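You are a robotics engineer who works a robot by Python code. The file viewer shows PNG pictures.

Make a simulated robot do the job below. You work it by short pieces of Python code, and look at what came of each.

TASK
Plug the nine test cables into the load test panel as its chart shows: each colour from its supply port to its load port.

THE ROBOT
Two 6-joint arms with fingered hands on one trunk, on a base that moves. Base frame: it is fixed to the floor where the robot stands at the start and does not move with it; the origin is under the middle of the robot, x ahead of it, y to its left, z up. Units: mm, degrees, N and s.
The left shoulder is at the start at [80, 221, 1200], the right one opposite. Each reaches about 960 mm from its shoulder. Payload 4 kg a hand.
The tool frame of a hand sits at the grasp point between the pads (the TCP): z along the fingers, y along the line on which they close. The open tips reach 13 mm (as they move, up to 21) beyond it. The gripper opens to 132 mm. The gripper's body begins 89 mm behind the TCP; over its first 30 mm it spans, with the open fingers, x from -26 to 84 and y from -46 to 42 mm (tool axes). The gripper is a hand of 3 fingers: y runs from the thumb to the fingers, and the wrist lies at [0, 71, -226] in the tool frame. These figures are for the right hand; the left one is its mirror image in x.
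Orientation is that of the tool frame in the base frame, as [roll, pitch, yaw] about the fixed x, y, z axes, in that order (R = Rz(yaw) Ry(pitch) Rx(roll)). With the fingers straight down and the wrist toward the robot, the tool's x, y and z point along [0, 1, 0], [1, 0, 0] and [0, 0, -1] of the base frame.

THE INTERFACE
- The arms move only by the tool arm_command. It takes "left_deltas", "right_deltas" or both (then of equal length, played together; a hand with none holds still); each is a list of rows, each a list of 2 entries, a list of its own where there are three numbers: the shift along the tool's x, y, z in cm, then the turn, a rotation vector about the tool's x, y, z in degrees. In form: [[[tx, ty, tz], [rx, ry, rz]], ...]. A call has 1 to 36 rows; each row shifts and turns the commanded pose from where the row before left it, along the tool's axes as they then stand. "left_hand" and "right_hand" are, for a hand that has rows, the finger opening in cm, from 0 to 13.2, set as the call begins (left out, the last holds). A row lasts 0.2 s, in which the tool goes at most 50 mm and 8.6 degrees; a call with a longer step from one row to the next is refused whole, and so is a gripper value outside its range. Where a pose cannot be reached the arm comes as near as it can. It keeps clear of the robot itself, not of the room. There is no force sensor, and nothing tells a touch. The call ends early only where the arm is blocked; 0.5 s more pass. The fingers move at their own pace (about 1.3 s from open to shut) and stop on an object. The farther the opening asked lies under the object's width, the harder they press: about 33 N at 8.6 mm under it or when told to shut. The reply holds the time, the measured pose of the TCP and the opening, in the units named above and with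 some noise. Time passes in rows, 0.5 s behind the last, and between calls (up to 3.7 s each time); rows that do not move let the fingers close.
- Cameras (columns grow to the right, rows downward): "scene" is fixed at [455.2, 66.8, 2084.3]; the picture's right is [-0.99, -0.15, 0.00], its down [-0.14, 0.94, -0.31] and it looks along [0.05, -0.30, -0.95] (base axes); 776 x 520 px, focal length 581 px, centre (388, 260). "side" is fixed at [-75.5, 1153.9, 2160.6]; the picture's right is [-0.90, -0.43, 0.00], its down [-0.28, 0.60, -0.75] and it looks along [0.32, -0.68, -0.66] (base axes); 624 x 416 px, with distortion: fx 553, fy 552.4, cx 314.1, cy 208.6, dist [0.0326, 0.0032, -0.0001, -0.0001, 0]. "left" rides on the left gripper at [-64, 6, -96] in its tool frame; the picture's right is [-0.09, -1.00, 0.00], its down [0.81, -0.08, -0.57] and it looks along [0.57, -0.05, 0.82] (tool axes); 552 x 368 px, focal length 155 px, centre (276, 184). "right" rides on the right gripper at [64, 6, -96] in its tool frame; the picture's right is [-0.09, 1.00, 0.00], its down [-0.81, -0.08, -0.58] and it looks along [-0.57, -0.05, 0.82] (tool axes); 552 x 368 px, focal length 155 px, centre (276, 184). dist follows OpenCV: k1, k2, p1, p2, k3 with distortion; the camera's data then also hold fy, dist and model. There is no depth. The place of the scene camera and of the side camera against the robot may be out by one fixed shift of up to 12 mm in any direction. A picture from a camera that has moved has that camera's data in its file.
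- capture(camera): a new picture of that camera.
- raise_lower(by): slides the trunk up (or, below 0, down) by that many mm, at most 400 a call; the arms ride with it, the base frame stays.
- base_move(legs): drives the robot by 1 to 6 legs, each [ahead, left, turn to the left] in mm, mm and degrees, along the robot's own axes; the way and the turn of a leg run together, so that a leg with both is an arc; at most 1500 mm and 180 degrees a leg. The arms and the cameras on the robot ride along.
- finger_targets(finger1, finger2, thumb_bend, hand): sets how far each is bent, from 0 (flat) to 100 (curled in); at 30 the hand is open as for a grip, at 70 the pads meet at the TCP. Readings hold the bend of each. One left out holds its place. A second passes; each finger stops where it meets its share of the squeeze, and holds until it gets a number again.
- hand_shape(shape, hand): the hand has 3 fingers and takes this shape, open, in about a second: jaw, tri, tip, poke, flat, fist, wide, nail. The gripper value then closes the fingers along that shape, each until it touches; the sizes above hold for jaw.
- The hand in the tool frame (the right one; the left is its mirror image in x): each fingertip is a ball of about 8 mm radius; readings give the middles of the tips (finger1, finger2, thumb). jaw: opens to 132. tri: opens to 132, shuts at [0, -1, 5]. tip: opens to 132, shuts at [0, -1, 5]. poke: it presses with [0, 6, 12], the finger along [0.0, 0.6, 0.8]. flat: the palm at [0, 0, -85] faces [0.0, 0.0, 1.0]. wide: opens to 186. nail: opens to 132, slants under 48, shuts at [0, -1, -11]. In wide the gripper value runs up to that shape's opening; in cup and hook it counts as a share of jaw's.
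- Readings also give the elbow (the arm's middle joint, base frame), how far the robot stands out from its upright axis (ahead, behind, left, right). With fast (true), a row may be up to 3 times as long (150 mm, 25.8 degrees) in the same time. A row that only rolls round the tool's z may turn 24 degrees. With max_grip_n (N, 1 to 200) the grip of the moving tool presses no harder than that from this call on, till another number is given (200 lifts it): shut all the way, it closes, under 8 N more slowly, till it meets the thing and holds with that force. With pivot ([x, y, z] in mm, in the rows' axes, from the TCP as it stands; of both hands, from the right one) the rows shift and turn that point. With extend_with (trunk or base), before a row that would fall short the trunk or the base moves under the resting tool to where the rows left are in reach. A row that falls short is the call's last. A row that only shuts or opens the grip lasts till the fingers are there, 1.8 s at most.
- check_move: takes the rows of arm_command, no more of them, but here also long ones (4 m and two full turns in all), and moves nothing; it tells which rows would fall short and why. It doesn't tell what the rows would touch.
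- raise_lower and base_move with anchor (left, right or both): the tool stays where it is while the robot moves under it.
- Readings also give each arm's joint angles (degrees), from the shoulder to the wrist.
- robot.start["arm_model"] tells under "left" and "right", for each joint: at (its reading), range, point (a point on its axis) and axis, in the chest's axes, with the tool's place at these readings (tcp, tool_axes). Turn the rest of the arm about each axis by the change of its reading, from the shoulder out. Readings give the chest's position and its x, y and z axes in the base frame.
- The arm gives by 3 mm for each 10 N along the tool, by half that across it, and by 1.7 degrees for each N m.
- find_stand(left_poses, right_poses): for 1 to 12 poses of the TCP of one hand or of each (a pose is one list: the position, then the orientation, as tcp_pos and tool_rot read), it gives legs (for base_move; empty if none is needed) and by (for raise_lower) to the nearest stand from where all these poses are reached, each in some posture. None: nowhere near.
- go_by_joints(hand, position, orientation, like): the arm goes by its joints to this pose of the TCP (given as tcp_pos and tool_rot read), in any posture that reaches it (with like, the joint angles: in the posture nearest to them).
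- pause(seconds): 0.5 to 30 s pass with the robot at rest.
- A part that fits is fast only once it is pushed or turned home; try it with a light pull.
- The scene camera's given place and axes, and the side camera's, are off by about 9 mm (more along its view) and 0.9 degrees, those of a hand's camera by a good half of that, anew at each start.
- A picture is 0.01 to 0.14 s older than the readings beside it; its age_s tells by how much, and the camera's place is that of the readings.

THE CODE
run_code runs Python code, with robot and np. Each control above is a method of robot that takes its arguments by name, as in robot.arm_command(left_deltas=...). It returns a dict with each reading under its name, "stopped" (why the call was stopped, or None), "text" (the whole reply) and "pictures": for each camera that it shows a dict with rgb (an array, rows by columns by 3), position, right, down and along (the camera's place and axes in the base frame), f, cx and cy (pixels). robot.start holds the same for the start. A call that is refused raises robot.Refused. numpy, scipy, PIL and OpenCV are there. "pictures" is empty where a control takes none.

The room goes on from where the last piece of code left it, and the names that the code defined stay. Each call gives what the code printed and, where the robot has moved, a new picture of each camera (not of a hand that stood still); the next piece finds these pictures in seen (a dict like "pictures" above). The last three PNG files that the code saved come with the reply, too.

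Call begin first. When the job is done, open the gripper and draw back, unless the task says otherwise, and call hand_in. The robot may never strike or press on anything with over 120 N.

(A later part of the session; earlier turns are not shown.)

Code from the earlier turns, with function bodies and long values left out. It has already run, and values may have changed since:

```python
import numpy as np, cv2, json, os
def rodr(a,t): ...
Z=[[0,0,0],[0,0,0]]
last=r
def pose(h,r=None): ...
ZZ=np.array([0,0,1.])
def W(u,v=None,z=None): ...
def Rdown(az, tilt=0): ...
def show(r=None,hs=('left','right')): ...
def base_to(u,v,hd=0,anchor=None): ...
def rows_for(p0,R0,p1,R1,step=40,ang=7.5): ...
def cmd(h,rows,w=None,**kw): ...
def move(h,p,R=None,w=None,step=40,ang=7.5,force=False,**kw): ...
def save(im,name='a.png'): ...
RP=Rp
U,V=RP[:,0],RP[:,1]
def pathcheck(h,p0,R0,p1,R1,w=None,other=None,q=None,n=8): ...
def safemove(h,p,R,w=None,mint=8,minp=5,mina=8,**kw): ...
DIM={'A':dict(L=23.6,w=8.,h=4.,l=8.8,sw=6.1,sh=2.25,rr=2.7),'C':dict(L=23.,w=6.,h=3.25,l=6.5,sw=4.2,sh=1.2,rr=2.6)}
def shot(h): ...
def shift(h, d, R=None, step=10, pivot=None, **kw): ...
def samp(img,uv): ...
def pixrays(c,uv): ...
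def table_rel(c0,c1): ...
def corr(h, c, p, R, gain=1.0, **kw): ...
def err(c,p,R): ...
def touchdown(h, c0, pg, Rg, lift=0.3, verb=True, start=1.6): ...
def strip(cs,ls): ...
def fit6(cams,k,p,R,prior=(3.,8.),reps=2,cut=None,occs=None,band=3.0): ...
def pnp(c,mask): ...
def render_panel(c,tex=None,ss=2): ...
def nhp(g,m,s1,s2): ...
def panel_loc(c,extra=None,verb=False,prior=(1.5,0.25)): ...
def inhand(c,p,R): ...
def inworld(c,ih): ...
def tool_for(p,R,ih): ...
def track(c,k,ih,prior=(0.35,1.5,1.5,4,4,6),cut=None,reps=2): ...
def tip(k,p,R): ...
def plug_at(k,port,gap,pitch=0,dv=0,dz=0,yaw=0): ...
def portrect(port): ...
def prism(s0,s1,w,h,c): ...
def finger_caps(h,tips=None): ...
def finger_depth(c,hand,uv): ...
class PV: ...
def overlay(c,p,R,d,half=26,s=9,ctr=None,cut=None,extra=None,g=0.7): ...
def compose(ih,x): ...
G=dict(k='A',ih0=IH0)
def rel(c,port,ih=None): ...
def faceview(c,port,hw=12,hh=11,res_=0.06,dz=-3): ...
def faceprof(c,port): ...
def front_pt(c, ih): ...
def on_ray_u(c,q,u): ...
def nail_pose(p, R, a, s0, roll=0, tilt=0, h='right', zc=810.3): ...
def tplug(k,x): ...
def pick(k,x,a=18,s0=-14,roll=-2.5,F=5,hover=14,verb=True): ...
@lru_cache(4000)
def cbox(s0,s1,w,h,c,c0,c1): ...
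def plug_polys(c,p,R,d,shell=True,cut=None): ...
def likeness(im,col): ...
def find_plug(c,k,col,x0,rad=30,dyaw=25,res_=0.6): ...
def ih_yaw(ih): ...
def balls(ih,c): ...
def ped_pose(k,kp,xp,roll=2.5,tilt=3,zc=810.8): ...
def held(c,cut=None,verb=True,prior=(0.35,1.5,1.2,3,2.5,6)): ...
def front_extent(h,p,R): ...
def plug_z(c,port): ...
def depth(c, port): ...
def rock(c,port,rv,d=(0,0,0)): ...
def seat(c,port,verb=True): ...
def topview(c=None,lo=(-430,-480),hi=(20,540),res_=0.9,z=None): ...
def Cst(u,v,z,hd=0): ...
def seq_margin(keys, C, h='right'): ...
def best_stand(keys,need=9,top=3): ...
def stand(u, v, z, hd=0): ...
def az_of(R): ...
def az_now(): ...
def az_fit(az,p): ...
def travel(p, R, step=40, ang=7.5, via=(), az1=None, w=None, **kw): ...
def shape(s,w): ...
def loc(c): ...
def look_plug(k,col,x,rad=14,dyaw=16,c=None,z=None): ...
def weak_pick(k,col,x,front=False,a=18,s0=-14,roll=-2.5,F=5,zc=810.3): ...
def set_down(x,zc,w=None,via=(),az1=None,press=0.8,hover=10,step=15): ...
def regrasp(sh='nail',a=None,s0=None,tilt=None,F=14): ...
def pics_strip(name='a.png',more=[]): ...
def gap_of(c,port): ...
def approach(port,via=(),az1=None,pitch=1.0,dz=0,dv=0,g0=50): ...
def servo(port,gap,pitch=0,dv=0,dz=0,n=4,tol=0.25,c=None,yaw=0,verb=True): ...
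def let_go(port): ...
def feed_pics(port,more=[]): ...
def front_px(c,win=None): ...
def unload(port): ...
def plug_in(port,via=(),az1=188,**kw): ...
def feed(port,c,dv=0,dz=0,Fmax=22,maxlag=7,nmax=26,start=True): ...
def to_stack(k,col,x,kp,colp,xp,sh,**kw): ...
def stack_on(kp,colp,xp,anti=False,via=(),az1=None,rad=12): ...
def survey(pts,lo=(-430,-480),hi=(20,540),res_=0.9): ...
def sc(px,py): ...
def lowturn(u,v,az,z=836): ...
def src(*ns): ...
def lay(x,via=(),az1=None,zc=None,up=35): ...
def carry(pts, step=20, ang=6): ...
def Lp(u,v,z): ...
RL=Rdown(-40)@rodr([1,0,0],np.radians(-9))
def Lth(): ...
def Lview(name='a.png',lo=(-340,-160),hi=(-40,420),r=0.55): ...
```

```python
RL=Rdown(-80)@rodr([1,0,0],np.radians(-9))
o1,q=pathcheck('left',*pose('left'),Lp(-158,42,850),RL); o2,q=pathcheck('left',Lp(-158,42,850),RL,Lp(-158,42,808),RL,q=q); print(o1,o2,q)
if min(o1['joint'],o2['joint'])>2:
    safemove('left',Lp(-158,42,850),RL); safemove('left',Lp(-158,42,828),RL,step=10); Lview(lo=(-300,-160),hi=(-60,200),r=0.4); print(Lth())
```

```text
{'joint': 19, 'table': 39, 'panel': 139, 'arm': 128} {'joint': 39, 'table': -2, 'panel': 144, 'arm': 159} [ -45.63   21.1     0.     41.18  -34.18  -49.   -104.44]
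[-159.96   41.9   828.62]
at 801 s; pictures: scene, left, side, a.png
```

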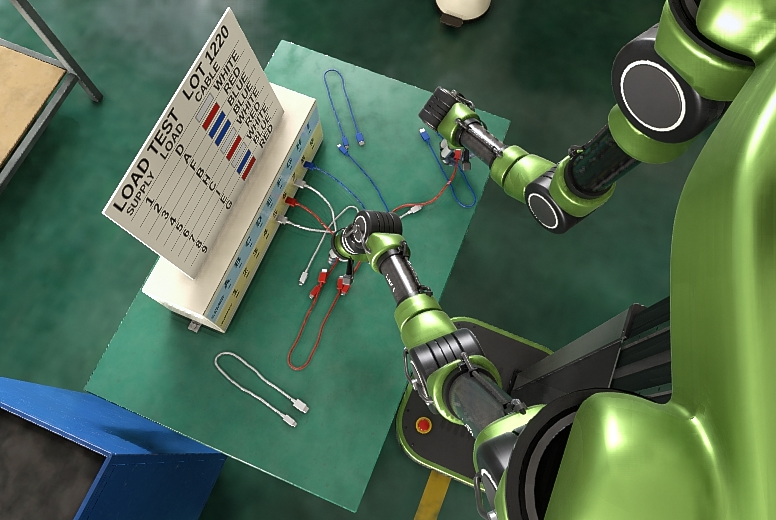

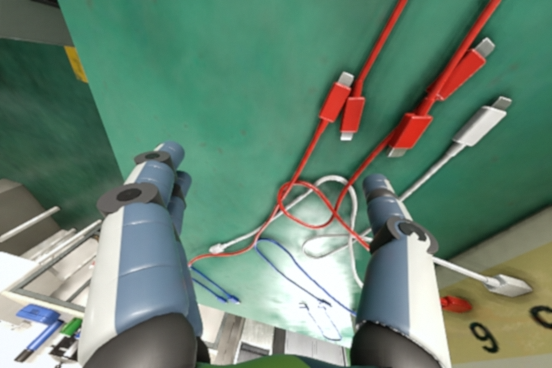

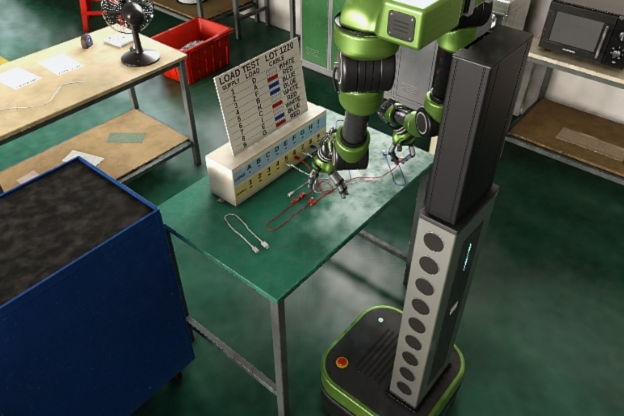

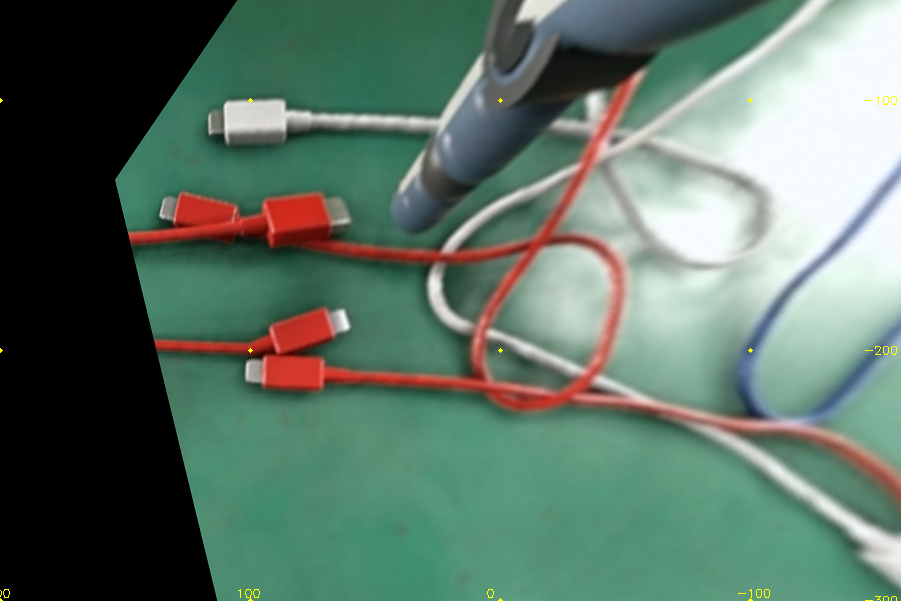

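```python
move('left',Lp(-161,45,817),RL,step=6); print(Lth())
for i in range(3):
    shift('left',[0,0,-2]); print(Lth())
carry([(-325,-385,845,125)],step=10); Lview('a.png',lo=(-300,-160),hi=(-60,200),r=0.5)
print(last['right_grip_width'])
```

```text
[-159.63   45.86  814.84]
[-159.49   46.07  814.24]
[-159.07   45.28  811.34]
[-157.49   44.73  811.16]
9.7
at 806 s; pictures: scene, right, left, side, a.png
```

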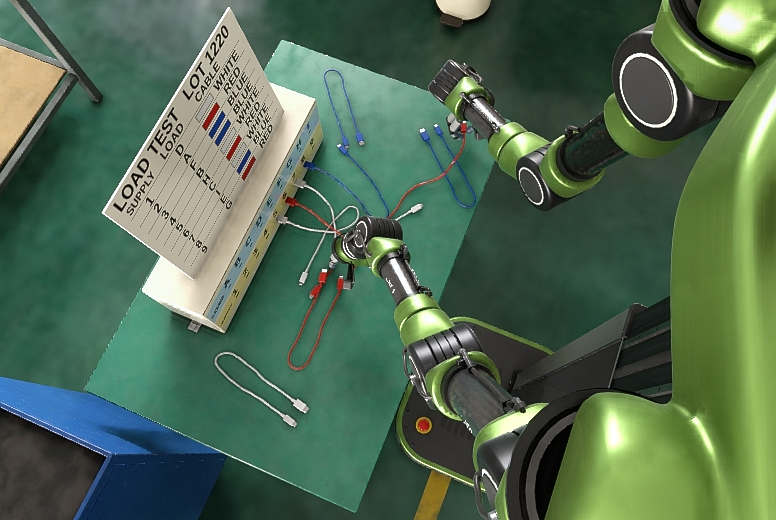

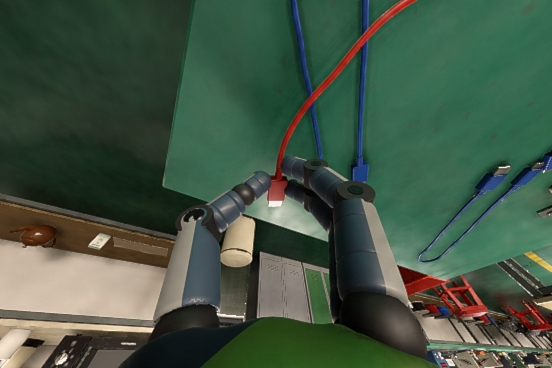

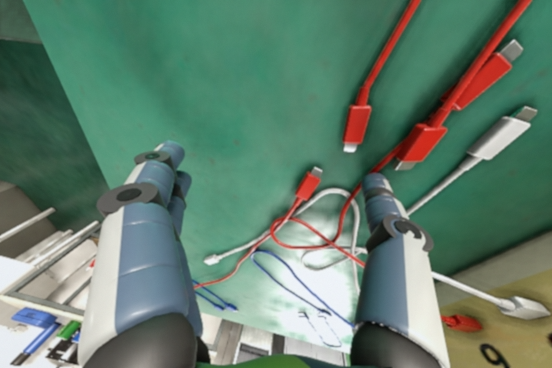

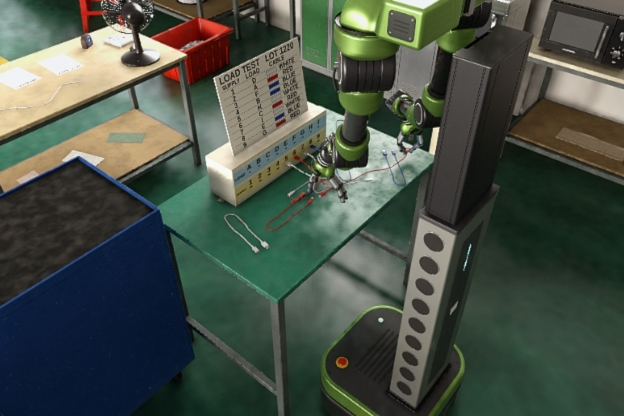

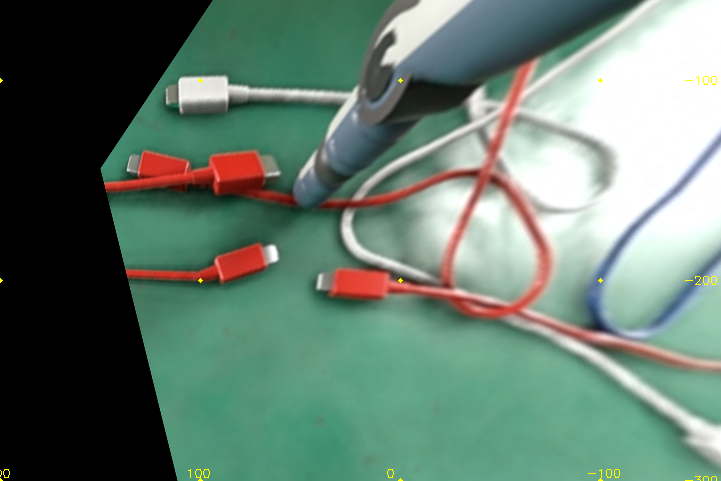

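```python
carry([(-310,-440,865,145),(-290,-495,915,160)],step=10); Lview('a.png',lo=(-320,-260),hi=(-60,200),r=0.5)
print(last['right_grip_width'])
```

```text
9.7
at 809 s; pictures: scene, right, side, a.png
```

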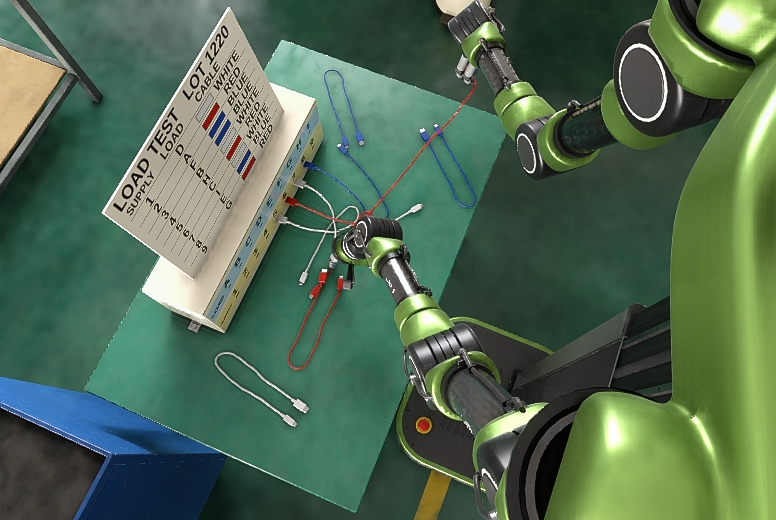

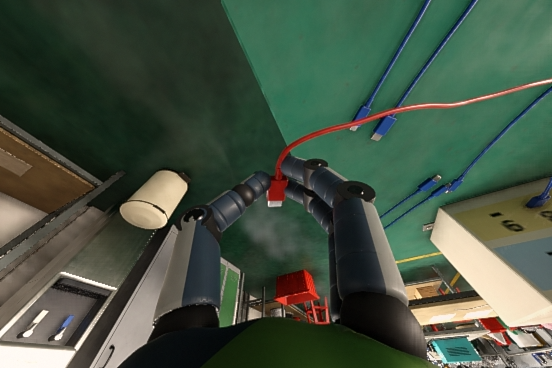

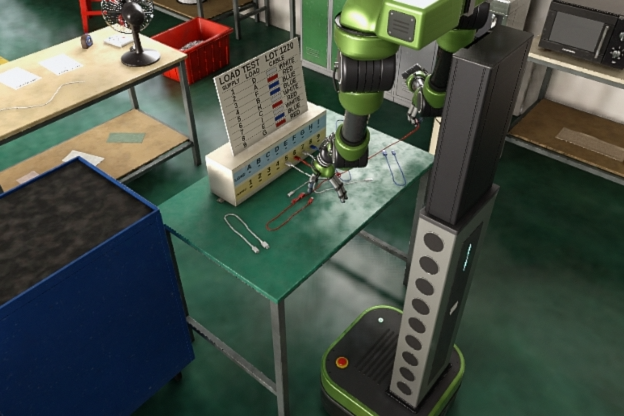

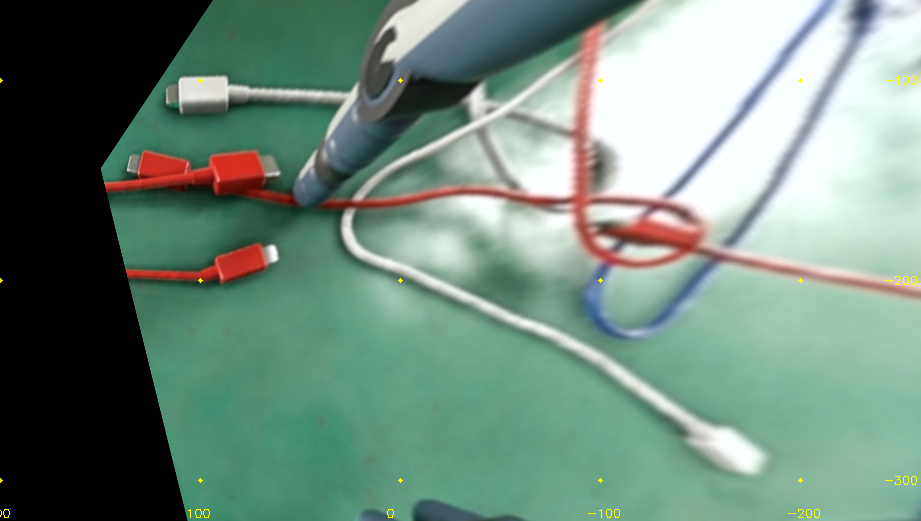

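```python
def zoomL(x,y,h=50,s=6):
    cl=shot('left'); return cv2.resize(cl['rgb'][y-h:y+h,x-h:x+h],None,fx=s,fy=s,interpolation=cv2.INTER_CUBIC)
a=zoomL(285,255,45,5)
carry([(-290,-502,870,160)],step=8); b=zoomL(285,255,45,5)
carry([(-292,-520,862,160)],step=5); c_=zoomL(285,255,45,5)
save(np.hstack([a,b,c_]),'a.png'); print(last['right_grip_width'])
```

```text
9.7
at 817 s; pictures: scene, right, side, a.png
```

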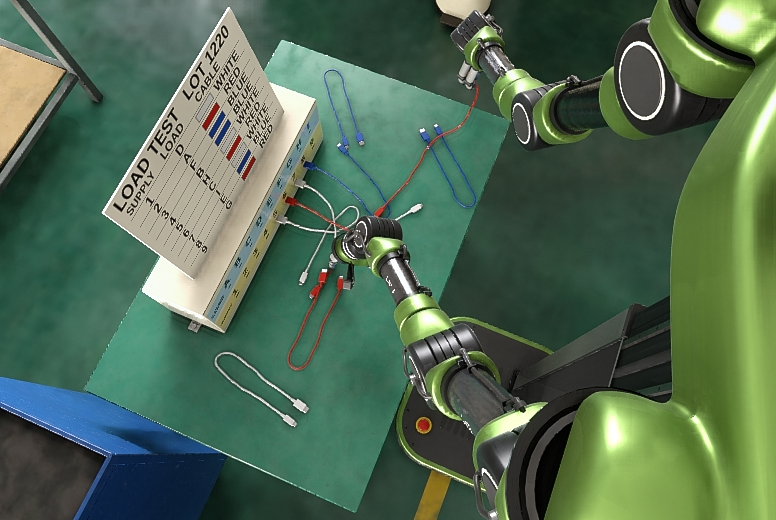

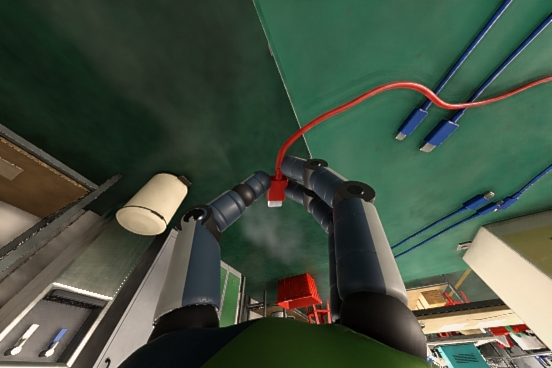

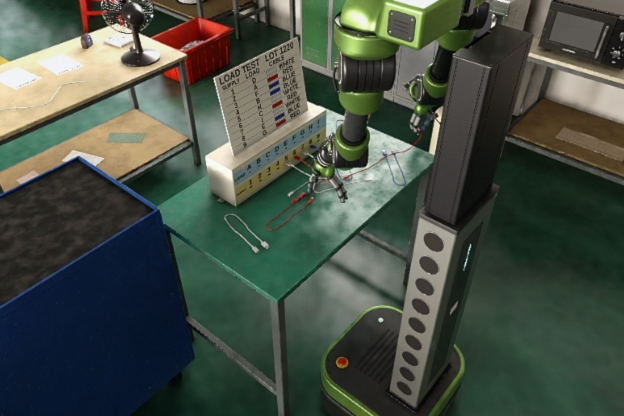

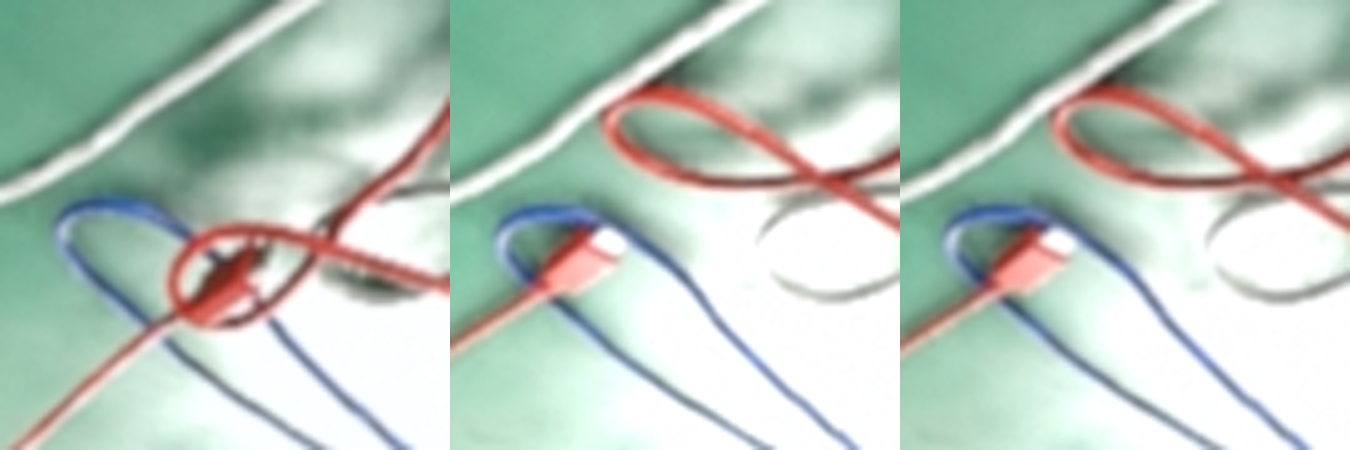

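```python
shift('left',ZZ*45,step=15); RL=Rdown(-40)@rodr([1,0,0],np.radians(-9))
safemove('left',Lp(-185,265,860),RL); Lview('b.png',lo=(-360,0),hi=(-40,440),r=0.5)
carry([(-260,-430,900,172)],step=15); save(topview(),'a.png')
```

```text
at 823 s; pictures: scene, right, left, side, b.png, a.png
```

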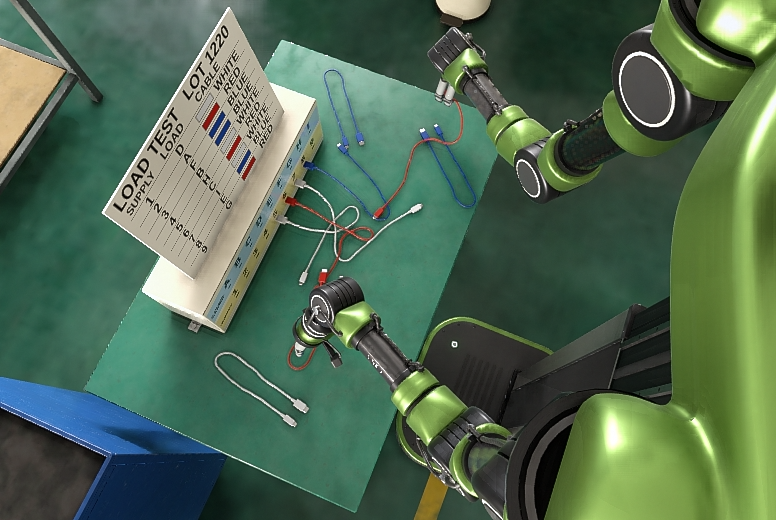

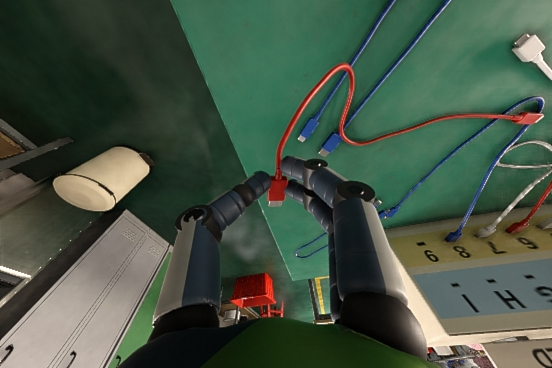

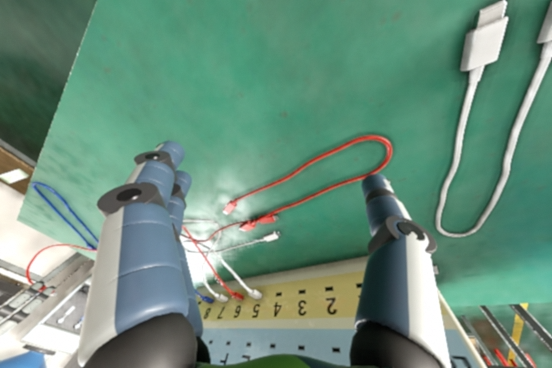

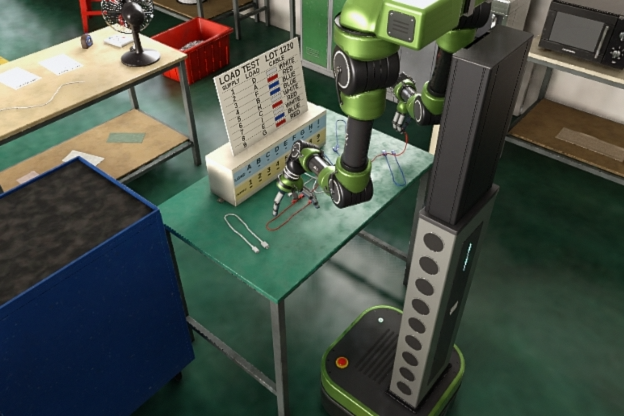

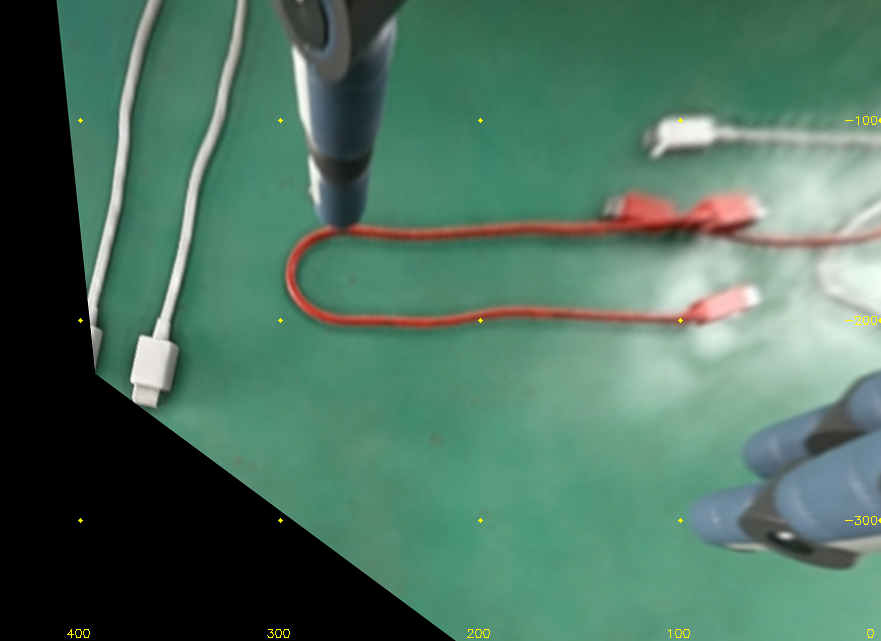

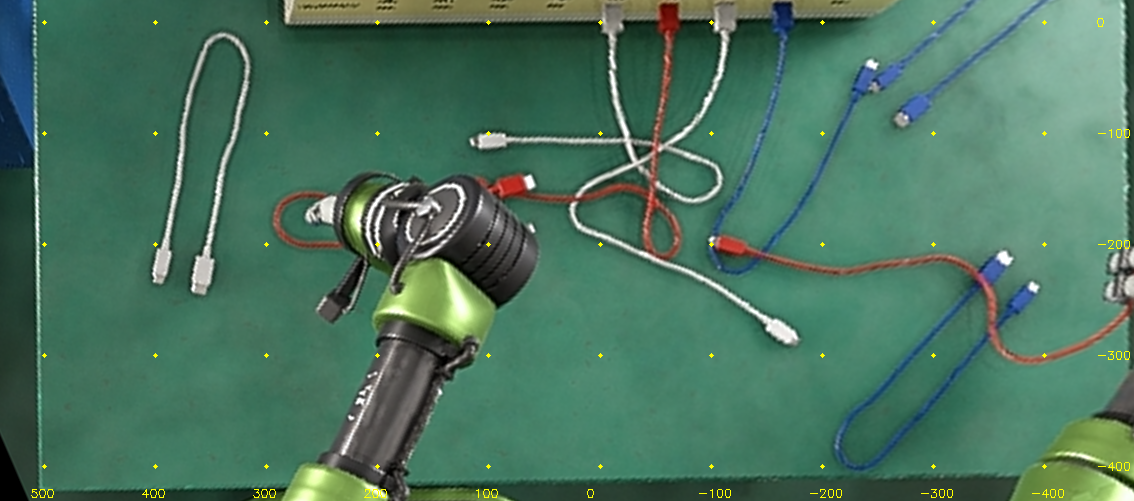

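```python
move('left',Lp(-178,265,816),RL,step=12); shift('left',[0,0,-6.5],step=3); print(Lth())
shift('left',RP@np.array([-22,38,0.]),step=6); shift('left',RP@np.array([-75,22,0.]),step=7); shift('left',RP@np.array([-60,12,0.]),step=7); print(Lth())
shift('left',RP@np.array([5,-2,0.]),step=6); shift('left',ZZ*80,step=20)
safemove('left',W(-330,450,1000),Rdown(-10),w=30); safemove('left',W(-327,600,1116),Rdown(-1))
carry([(-255,-425,1000,185),(-250,-420,1100,195)],step=15); save(topview(),'a.png'); show()
```

```text
[-177.29  267.2   810.16]
[-335.15  337.91  811.12]
t 842.2 stopped None base [166.6, -110.3, -14.8] chest [169.0, -114.3, 1586.8]
  left panel [-327.27  599.21 1116.4 ] rot [-179.7, 0.4, -15.8] w 29.5 q [35.1, -7.2, 0.0, 126.2, -31.7, -92.3, -135.2]
  right panel [-250.97 -419.84 1100.4 ] rot [178.0, 3.3, -179.9] w 9.7 q [42.0, 6.4, 0.0, 108.7, -17.3, -81.0, -148.4]
at 842 s; pictures: scene, right, left, side, a.png
```

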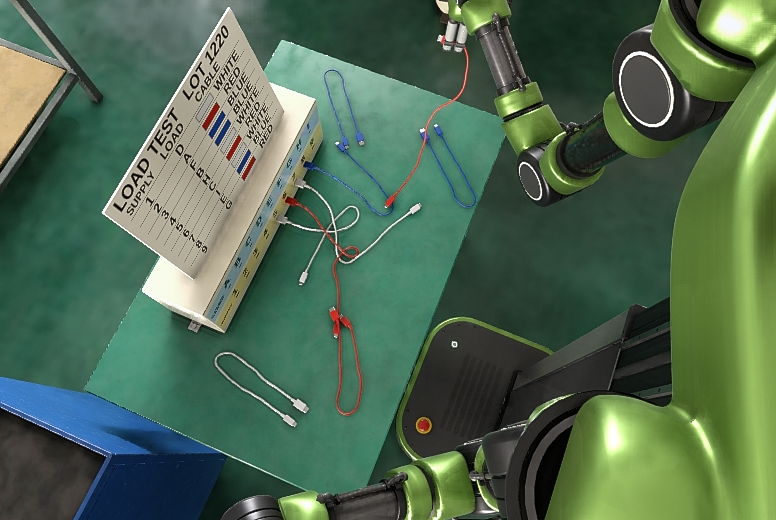

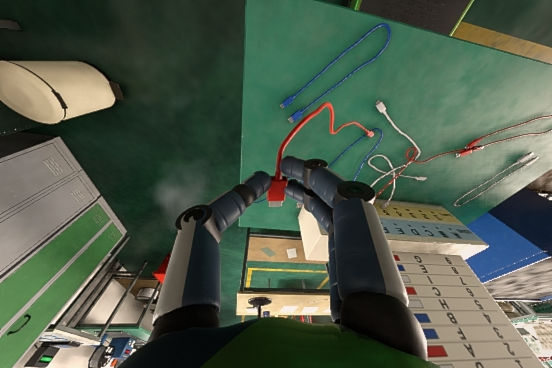

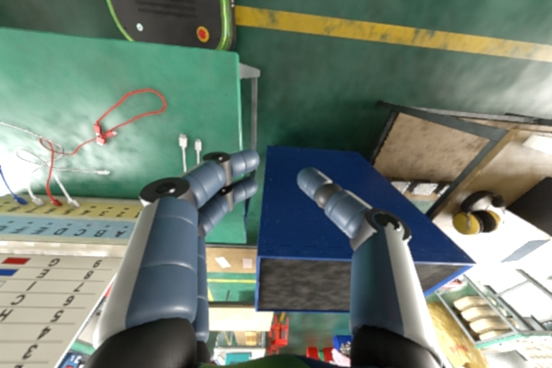

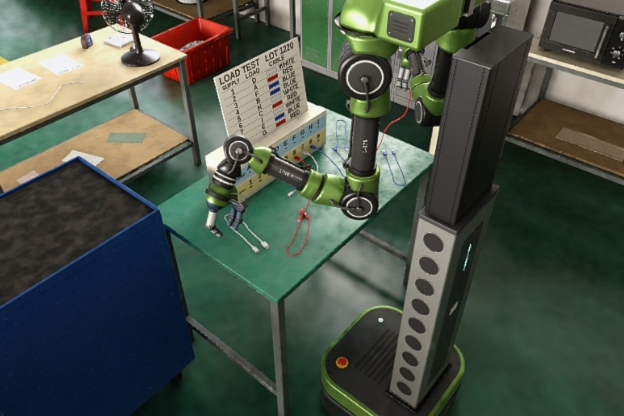

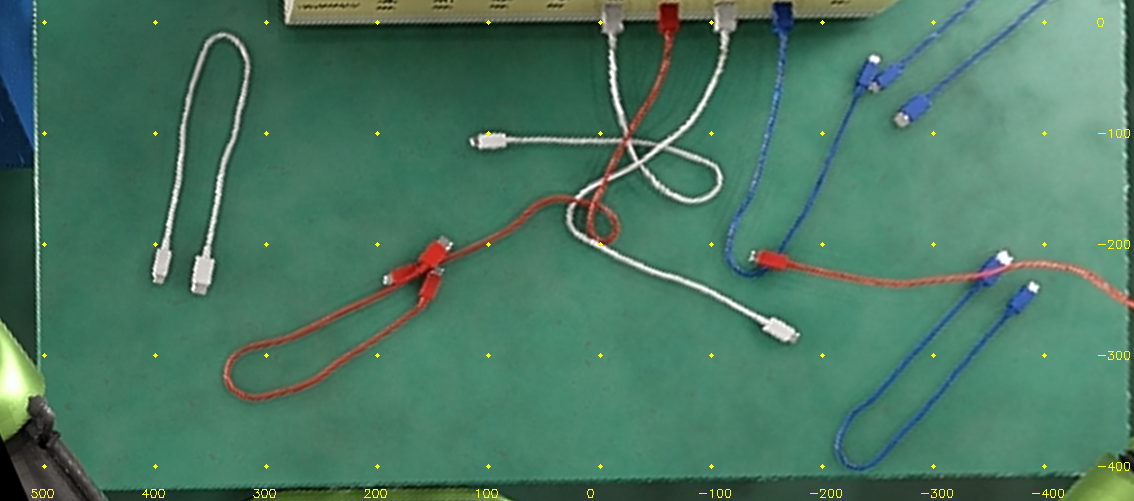

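```python
carry([(-260,-430,1170,195)],step=12); a=topview(lo=(-430,-480),hi=(20,0))
carry([(-150,-330,1050,192),(-110,-250,930,190)],step=15); b=topview(lo=(-430,-480),hi=(20,0)); save(np.hstack([a,b]),'a.png'); show()
print(best_stand([(-110,-250,930,190),(-80,-200,850,188),(-20,-200,850,188)]))
```

```text
t 849.9 stopped None base [166.6, -110.3, -14.8] chest [169.2, -113.5, 1585.7]
  left panel [-327.18  599.65 1116.2 ] rot [-179.7, 0.4, -15.8] w 29.5 q [35.2, -7.3, 0.0, 126.3, -31.6, -92.3, -135.2]
  right panel [-111.45 -250.35  931.4 ] rot [178.1, 3.9, 175.5] w 9.6 q [12.7, 12.3, 0.0, 72.5, -35.8, -68.8, -103.2]
[(-99, 'now'), (27, (-590, 100, 1580, 0)), (24, (-590, 175, 1580, 0)), (25, (-590, 25, 1580, 0))]
at 850 s; pictures: scene, right, side, a.png
```

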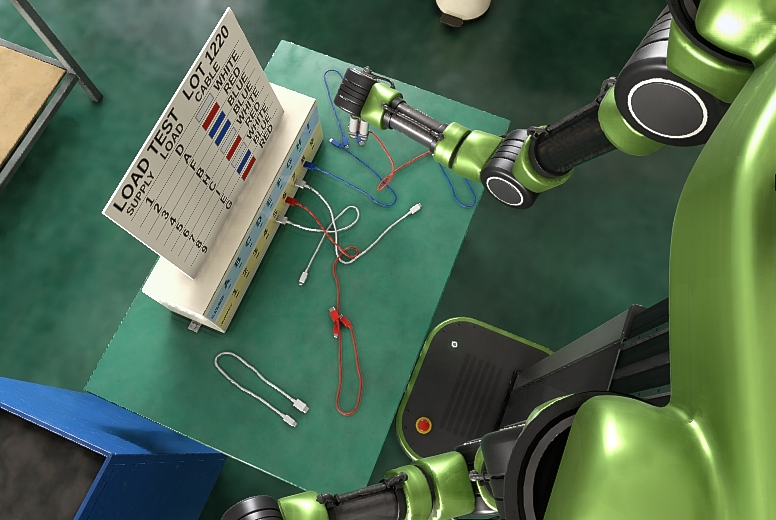

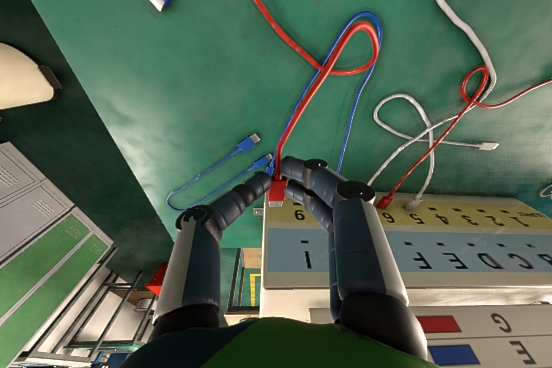

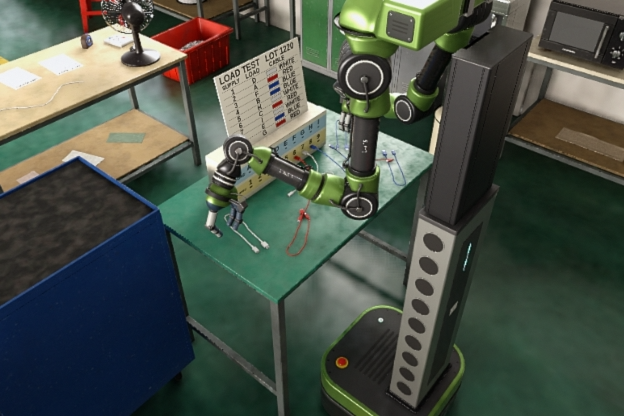

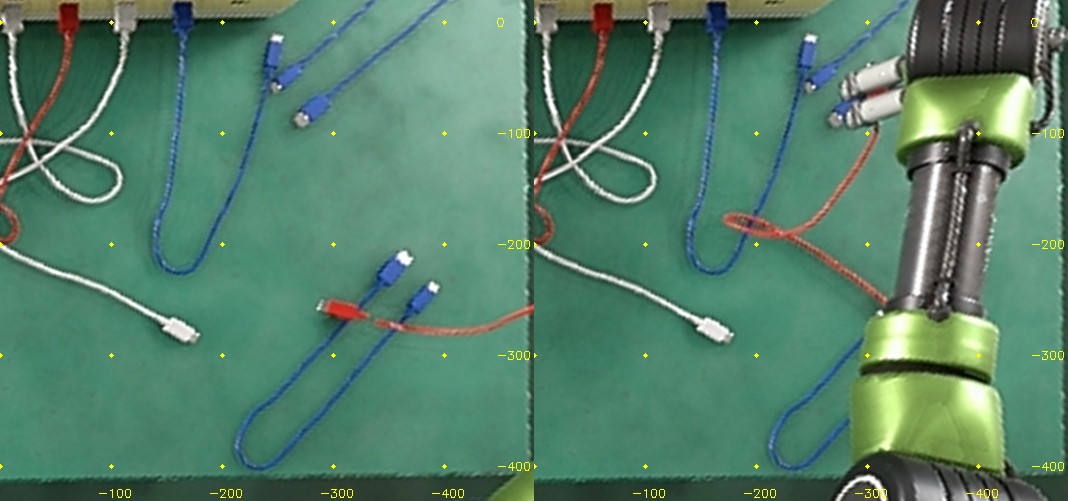

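```python
base_to(-560,100,anchor='right'); print(last['stopped'])
r_=plug_in('9',via=[W(-100,-215,880)]); print(r_); show()
```

```text
None
  in hand [ 0.44  0.94  0.97 -4.05 -0.24  4.07] 1.06 w 9.6
  in hand [ 0.29  0.92  0.97 -3.64  0.65  4.49] 0.92 w 9.6
  front extents at home [-5.98 -7.57 -5.73 -7.14 -3.19] f0 -1.21
  servo [-2.24 -0.19  0.13  0.06  1.34  0.07]
[-1.8 -0.1 0.4 g10.3 f-0.0 L0.5] [-1.1 0.1 -0.1 g10.1 f-0.0 L0.8] [-0.1 0.3 0.2 g8.9 f-0.1 L0.9] [0.6 0.1 -0.3 g8.6 f-0.0 L1.1] [1.1 0.1 -0.4 g8.2 f-0.0 L1.7] [1.2 -0.1 -0.4 g8.1 f-0.1 L2.5] [1.3 -0.2 0.1 g7.6 f-0.2 L3.4] [1.5 -0.1 -0.3 g7.8 f-0.1 L4.3]
  9 miss 8 w 9.7
miss
t 862.7 stopped None base [260.8, -171.2, -14.7] chest [257.3, -173.0, 1586.1]
  left panel [-225.29  565.97 1116.4 ] rot [-179.7, 0.3, -15.7] w 29.5 q [35.1, -7.2, 0.0, 126.2, -31.7, -92.3, -135.1]
  right panel [ -28.9  -202.66  846.7 ] rot [174.4, 5.7, 174.3] w 9.7 q [4.6, 11.2, 0.0, 59.9, -36.9, -62.0, -86.9]
at 863 s; pictures: scene, right, left, side, a.png
```

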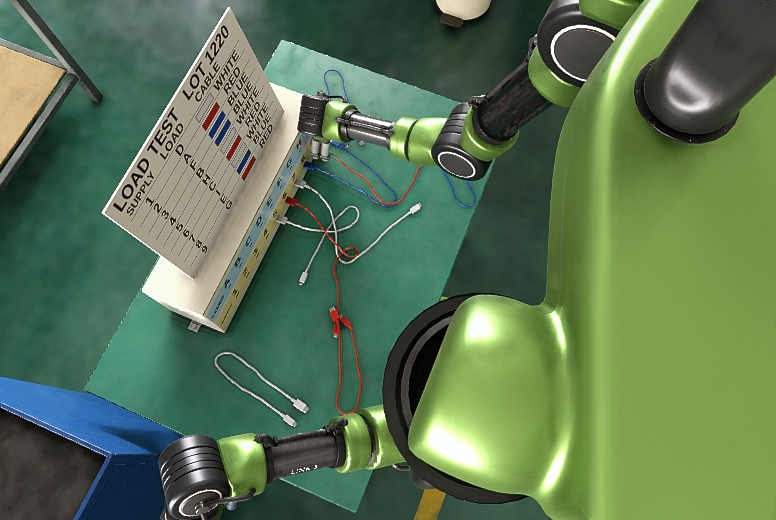

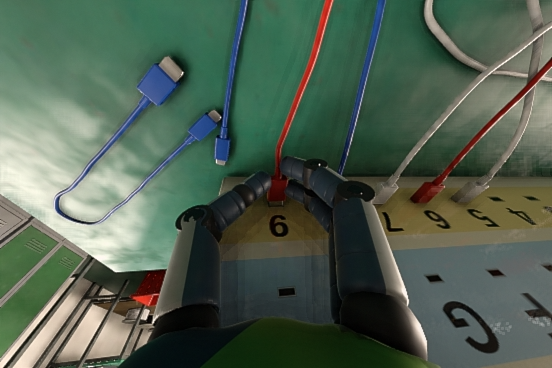

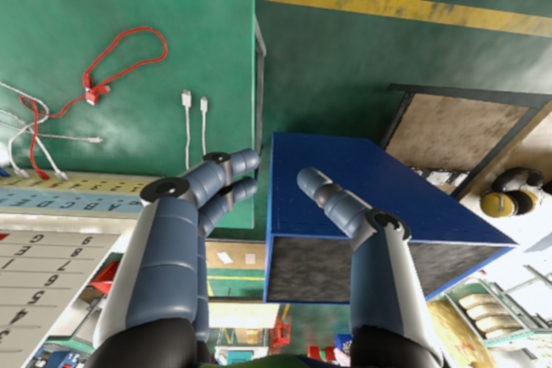

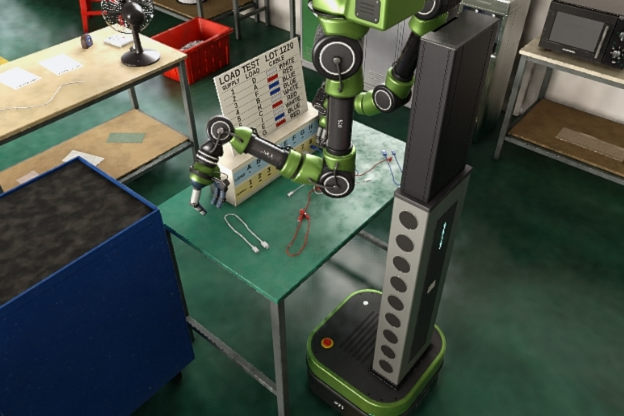

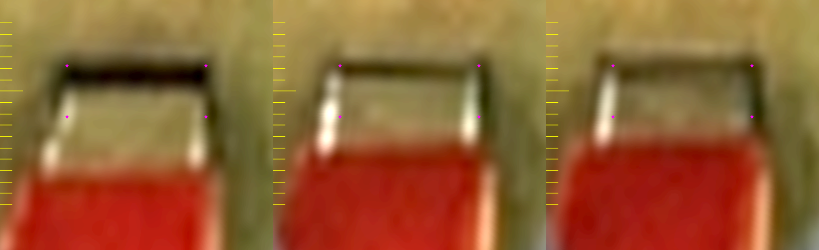

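```python
def retry(port,dv,dz,**kw):
    lag=G['ucmd']-rel(G['c'],port)[0]; shift('right',-U*(lag+4)); c=panel_loc(shot('right')); r_=feed(port,c,dv=dv,dz=dz,maxlag=kw.pop('maxlag',7),nmax=30,**kw)
    if r_=='home': let_go(port); feed_pics(port,[G['seatpic']])
    else: feed_pics(port)
    return r_
print(retry('9',-0.45,0.5))
```

```text
servo [-2.46 -0.57  0.32  0.06  1.34  0.08]
[-2.0 -0.7 0.4 g10.5 f-0.1 L0.6] [-0.9 -1.2 -0.1 g9.9 f0.0 L0.4] [-0.7 -0.9 0.4 g9.2 f-0.1 L1.2] [0.4 -0.4 0.3 g8.3 f-0.1 L1.1] [0.7 -0.3 0.3 g8.0 f-0.2 L1.9] [0.9 -0.6 0.3 g7.9 f-0.2 L2.7] [1.2 -0.5 0.1 g7.7 f-0.2 L3.3] [1.5 -0.4 -0.4 g8.0 f-0.1 L4.1]
  9 miss 8 w 9.7
miss
at 869 s; pictures: scene, side, a.png
```

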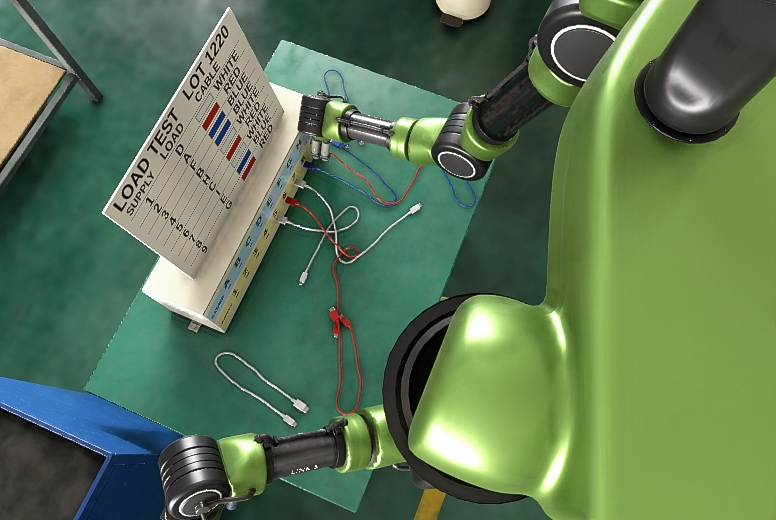

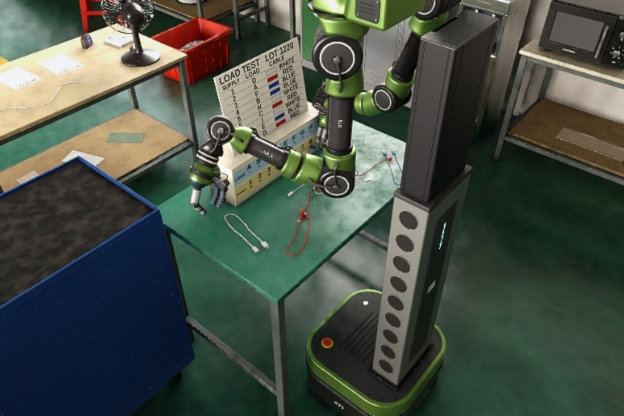

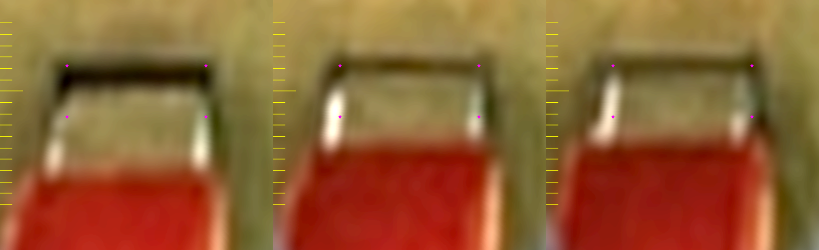

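```python
port='9'
def probe(port,rvs):
    c=G['c']
    for rv in rvs:
        rock(c,port,rv); c=panel_loc(shot('right')); G['fp'].append(c); r_=rel(c,port); g,f=gap_of(c,port); print(rv,r_,'g %.1f f %.1f lag %.1f'%(g,f,G['ucmd']-r_[0]))
    G['c']=c
probe('9',[(3,0,0),(-3,0,0),(-3,0,0),(3,0,0),(0,0,2),(0,0,-4),(0,0,2),(0,2,0),(0,-4,0),(0,2,0)])
fp=G['fp']; save(np.hstack([cv2.resize(faceview(q,port),(273,250)) for q in (fp[-10],fp[-8],fp[-5],fp[-1])]))
```

```text
(3, 0, 0) [ 2.63 -0.58 -0.45 -0.07  1.12  3.22] g 6.9 f -0.2 lag 2.9
(-3, 0, 0) [ 2.49 -0.66 -0.07 -0.07  0.88  0.28] g 6.5 f -0.1 lag 3.1
(-3, 0, 0) [ 2.7  -0.53 -0.31 -0.03  0.92 -2.8 ] g 6.5 f -0.1 lag 2.8
(3, 0, 0) [ 2.83 -0.69 -0.34 -0.07  1.14  0.27] g 6.5 f -0.1 lag 2.7
(0, 0, 2) [ 2.73 -0.65 -0.14  1.53  1.1   0.15] g 6.5 f -0.2 lag 2.8
(0, 0, -4) [ 2.93 -0.41  0.09 -2.06  1.08  0.21] g 6.1 f -0.3 lag 2.6
(0, 0, 2) [ 2.84 -0.38 -0.36 -0.52  0.86  0.31] g 6.5 f -0.1 lag 2.7
(0, 2, 0) [ 3.01 -0.6  -0.18 -0.18 -0.99  0.25] g 5.7 f -0.2 lag 2.5
(0, -4, 0) [ 2.97 -0.42  0.31 -0.23  2.72  0.23] g 6.2 f -0.2 lag 2.6
(0, 2, 0) [ 3.12 -0.63 -0.38 -0.25  1.08  0.13] g 6.3 f -0.1 lag 2.4
at 877 s; pictures: scene, side, a.png
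```

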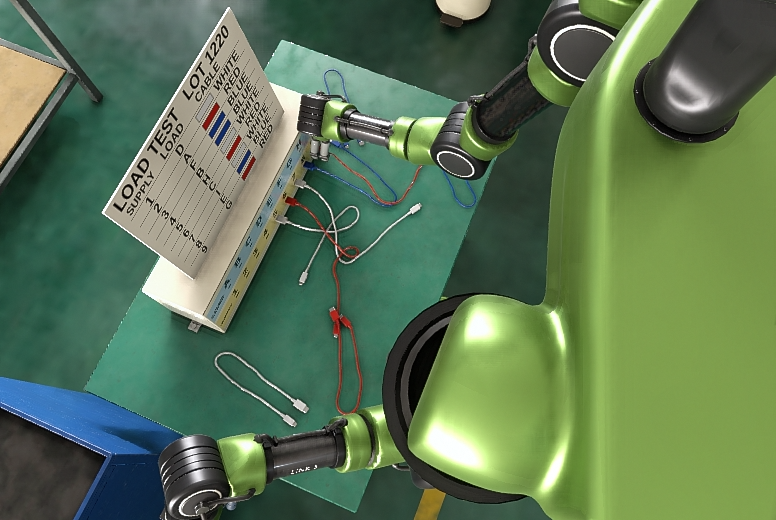

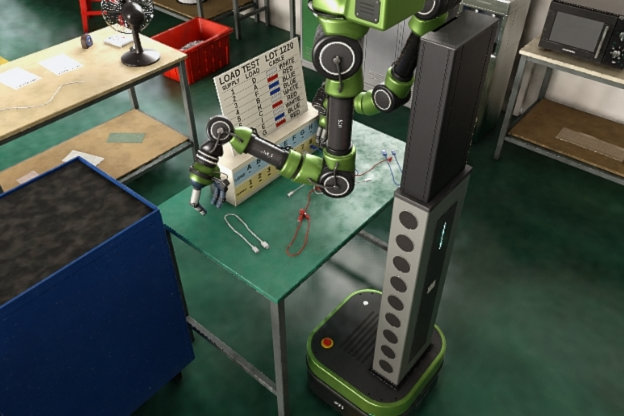

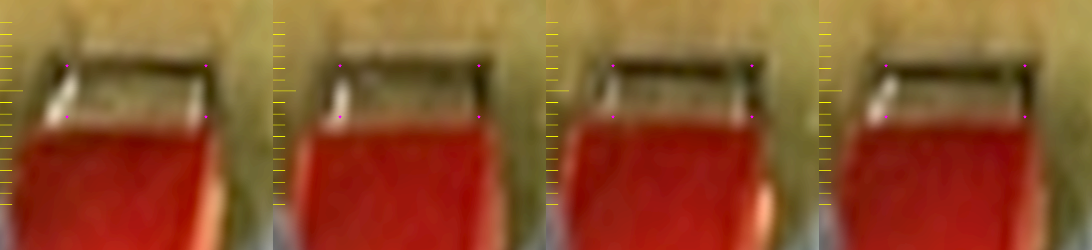

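```python
def feed(port,c,dv=0,dz=0,Fmax=22,maxlag=7,nmax=26,start=True):
    k=G['k']; l=DIM[k]['l']; pitch=G['pitch']
    if start: c=servo(port,2.5,pitch,dv,dz,c=c,tol=0.25,n=5); G['ucmd']=rel(c,port)[0]; G['fp']=[c]; G['firm']=False; G['flast']=G['f0']; G['gaps']=[]
    r_=rel(c,port); log=[]; rk=[(0,0,-2),(0,0,2),(0,-2,0),(0,2,0),(2,0,0),(-2,0,0),(0,0,2),(0,0,-2),(0,2,0),(0,-2,0),(-2,0,0),(2,0,0)]; nr=0; res_='steps'; gaps=G['gaps']
    rolls=[(3,0,0),(-3,0,0),(-3,0,0),(3,0,0)]; nq=0
    for i in range(nmax):
        lag=G['ucmd']-r_[0]; e=r_[1:3]-[dv,dz]; lat=-np.where(np.abs(e)>0.25,np.clip(0.6*e,-.5,.5),0); du=1.0 if lag<maxlag-0.8 else 0.; tag=''
        if not G['firm'] and (lag>2.7 and nq<4 or nq in(1,3)):
            du=0.4 if lag<3.4 else 0.; rock(c,port,rolls[nq],(du,*lat)); nq+=1; tag='R'
        elif nq in(1,3): rock(c,port,rolls[nq],(du,*lat)); nq+=1; tag='R'
        elif (lag>4.0 and G['firm']) or nr%2: rock(c,port,rk[nr%12],(du,*lat)); nr+=1; tag='r'
        else: cmd('right',rows_for(np.zeros(3),c['tR'],RP@np.r_[du,lat],c['tR'])+[Z])
        G['ucmd']+=du; c=panel_loc(shot('right')); G['fp'].append(c); r_=rel(c,port); g,f=gap_of(c,port); lag=G['ucmd']-r_[0]; gaps.append(g); G['flast']=0.5*G['flast']+0.5*(f+G['f0'])
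        log.append(tag+'[%.1f %.1f %.1f g%.1f f%.1f L%.1f]'%(*r_[:3],g,f,lag))
        if not G['firm']:
            if g<l-1.5 and r_[0]>1.8: G['firm']=True; cmd('right',[Z],max_grip_n=Fmax)
            elif (lag>3.6 and nq==4) or (f<-1.9 and nq%2==0): res_='miss'; break
        elif nr%2==0 and nq%2==0 and lag>3.5 and r_[0]>l+1.0 and (g<0.7 and gaps[-3]-g<0.6 or r_[0]>l+2.2 and g<1.5): res_='home'; break
        elif f<-4.5 or r_[0]>l+3.4: res_='slip'; break
        if last['stopped']: res_='stopped'; break
    print(' '.join(log[:8]+log[8:-4:2]+log[max(8,len(log)-4):])); print(' ',port,res_,len(log),'w',last['right_grip_width']); G['c']=c
    return res_
def resume(port,dv=0,dz=0,**kw):
    r_=feed(port,G['c'],dv=dv,dz=dz,start=False,nmax=30,**kw)
    if r_=='home': let_go(port); feed_pics(port,[G['seatpic']])
    else: feed_pics(port)
    return r_
print(resume('9',-0.4,0.0))
```

```text
[3.2 -0.6 -0.1 g5.9 f-0.2 L3.3] [3.5 -0.7 -0.4 g5.8 f-0.1 L4.0] r[3.7 -0.5 -0.2 g5.5 f-0.2 L4.8] r[4.1 -0.7 -0.8 g5.6 f-0.1 L5.4] r[4.1 -0.7 -0.1 g5.6 f-0.4 L6.5] r[4.3 -0.8 -0.5 g5.4 f-0.3 L6.3] r[6.6 -0.6 -0.1 g3.2 f-0.9 L3.9] r[7.7 -0.5 0.2 g1.1 f-0.2 L3.9] [8.1 -0.4 -0.0 g0.9 f-0.2 L4.5] r[8.5 -0.5 -0.2 g0.7 f-0.3 L6.1] r[8.7 -0.5 0.1 g0.3 f-0.5 L6.8] r[8.8 -0.6 0.1 g1.0 f-1.1 L6.8] r[8.9 -0.4 -0.0 g1.0 f-1.1 L6.7] r[8.9 -0.4 -0.1 g1.1 f-1.1 L6.6] r[9.0 -0.4 -0.0 g1.0 f-1.2 L6.5] r[9.0 -0.3 -0.1 g1.0 f-1.2 L6.5] r[9.2 -0.3 0.5 g0.4 f-1.4 L6.4] r[9.3 -0.4 -0.2 g0.9 f-1.2 L6.2] r[9.3 -0.9 -0.3 g0.9 f-1.2 L6.2] r[9.3 -0.4 0.1 g0.7 f-1.2 L6.3] r[9.3 -0.4 0.5 g0.6 f-1.3 L6.3]
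  9 steps 30 w 10.4
steps
at 897 s; pictures: scene, right, side, a.png
```

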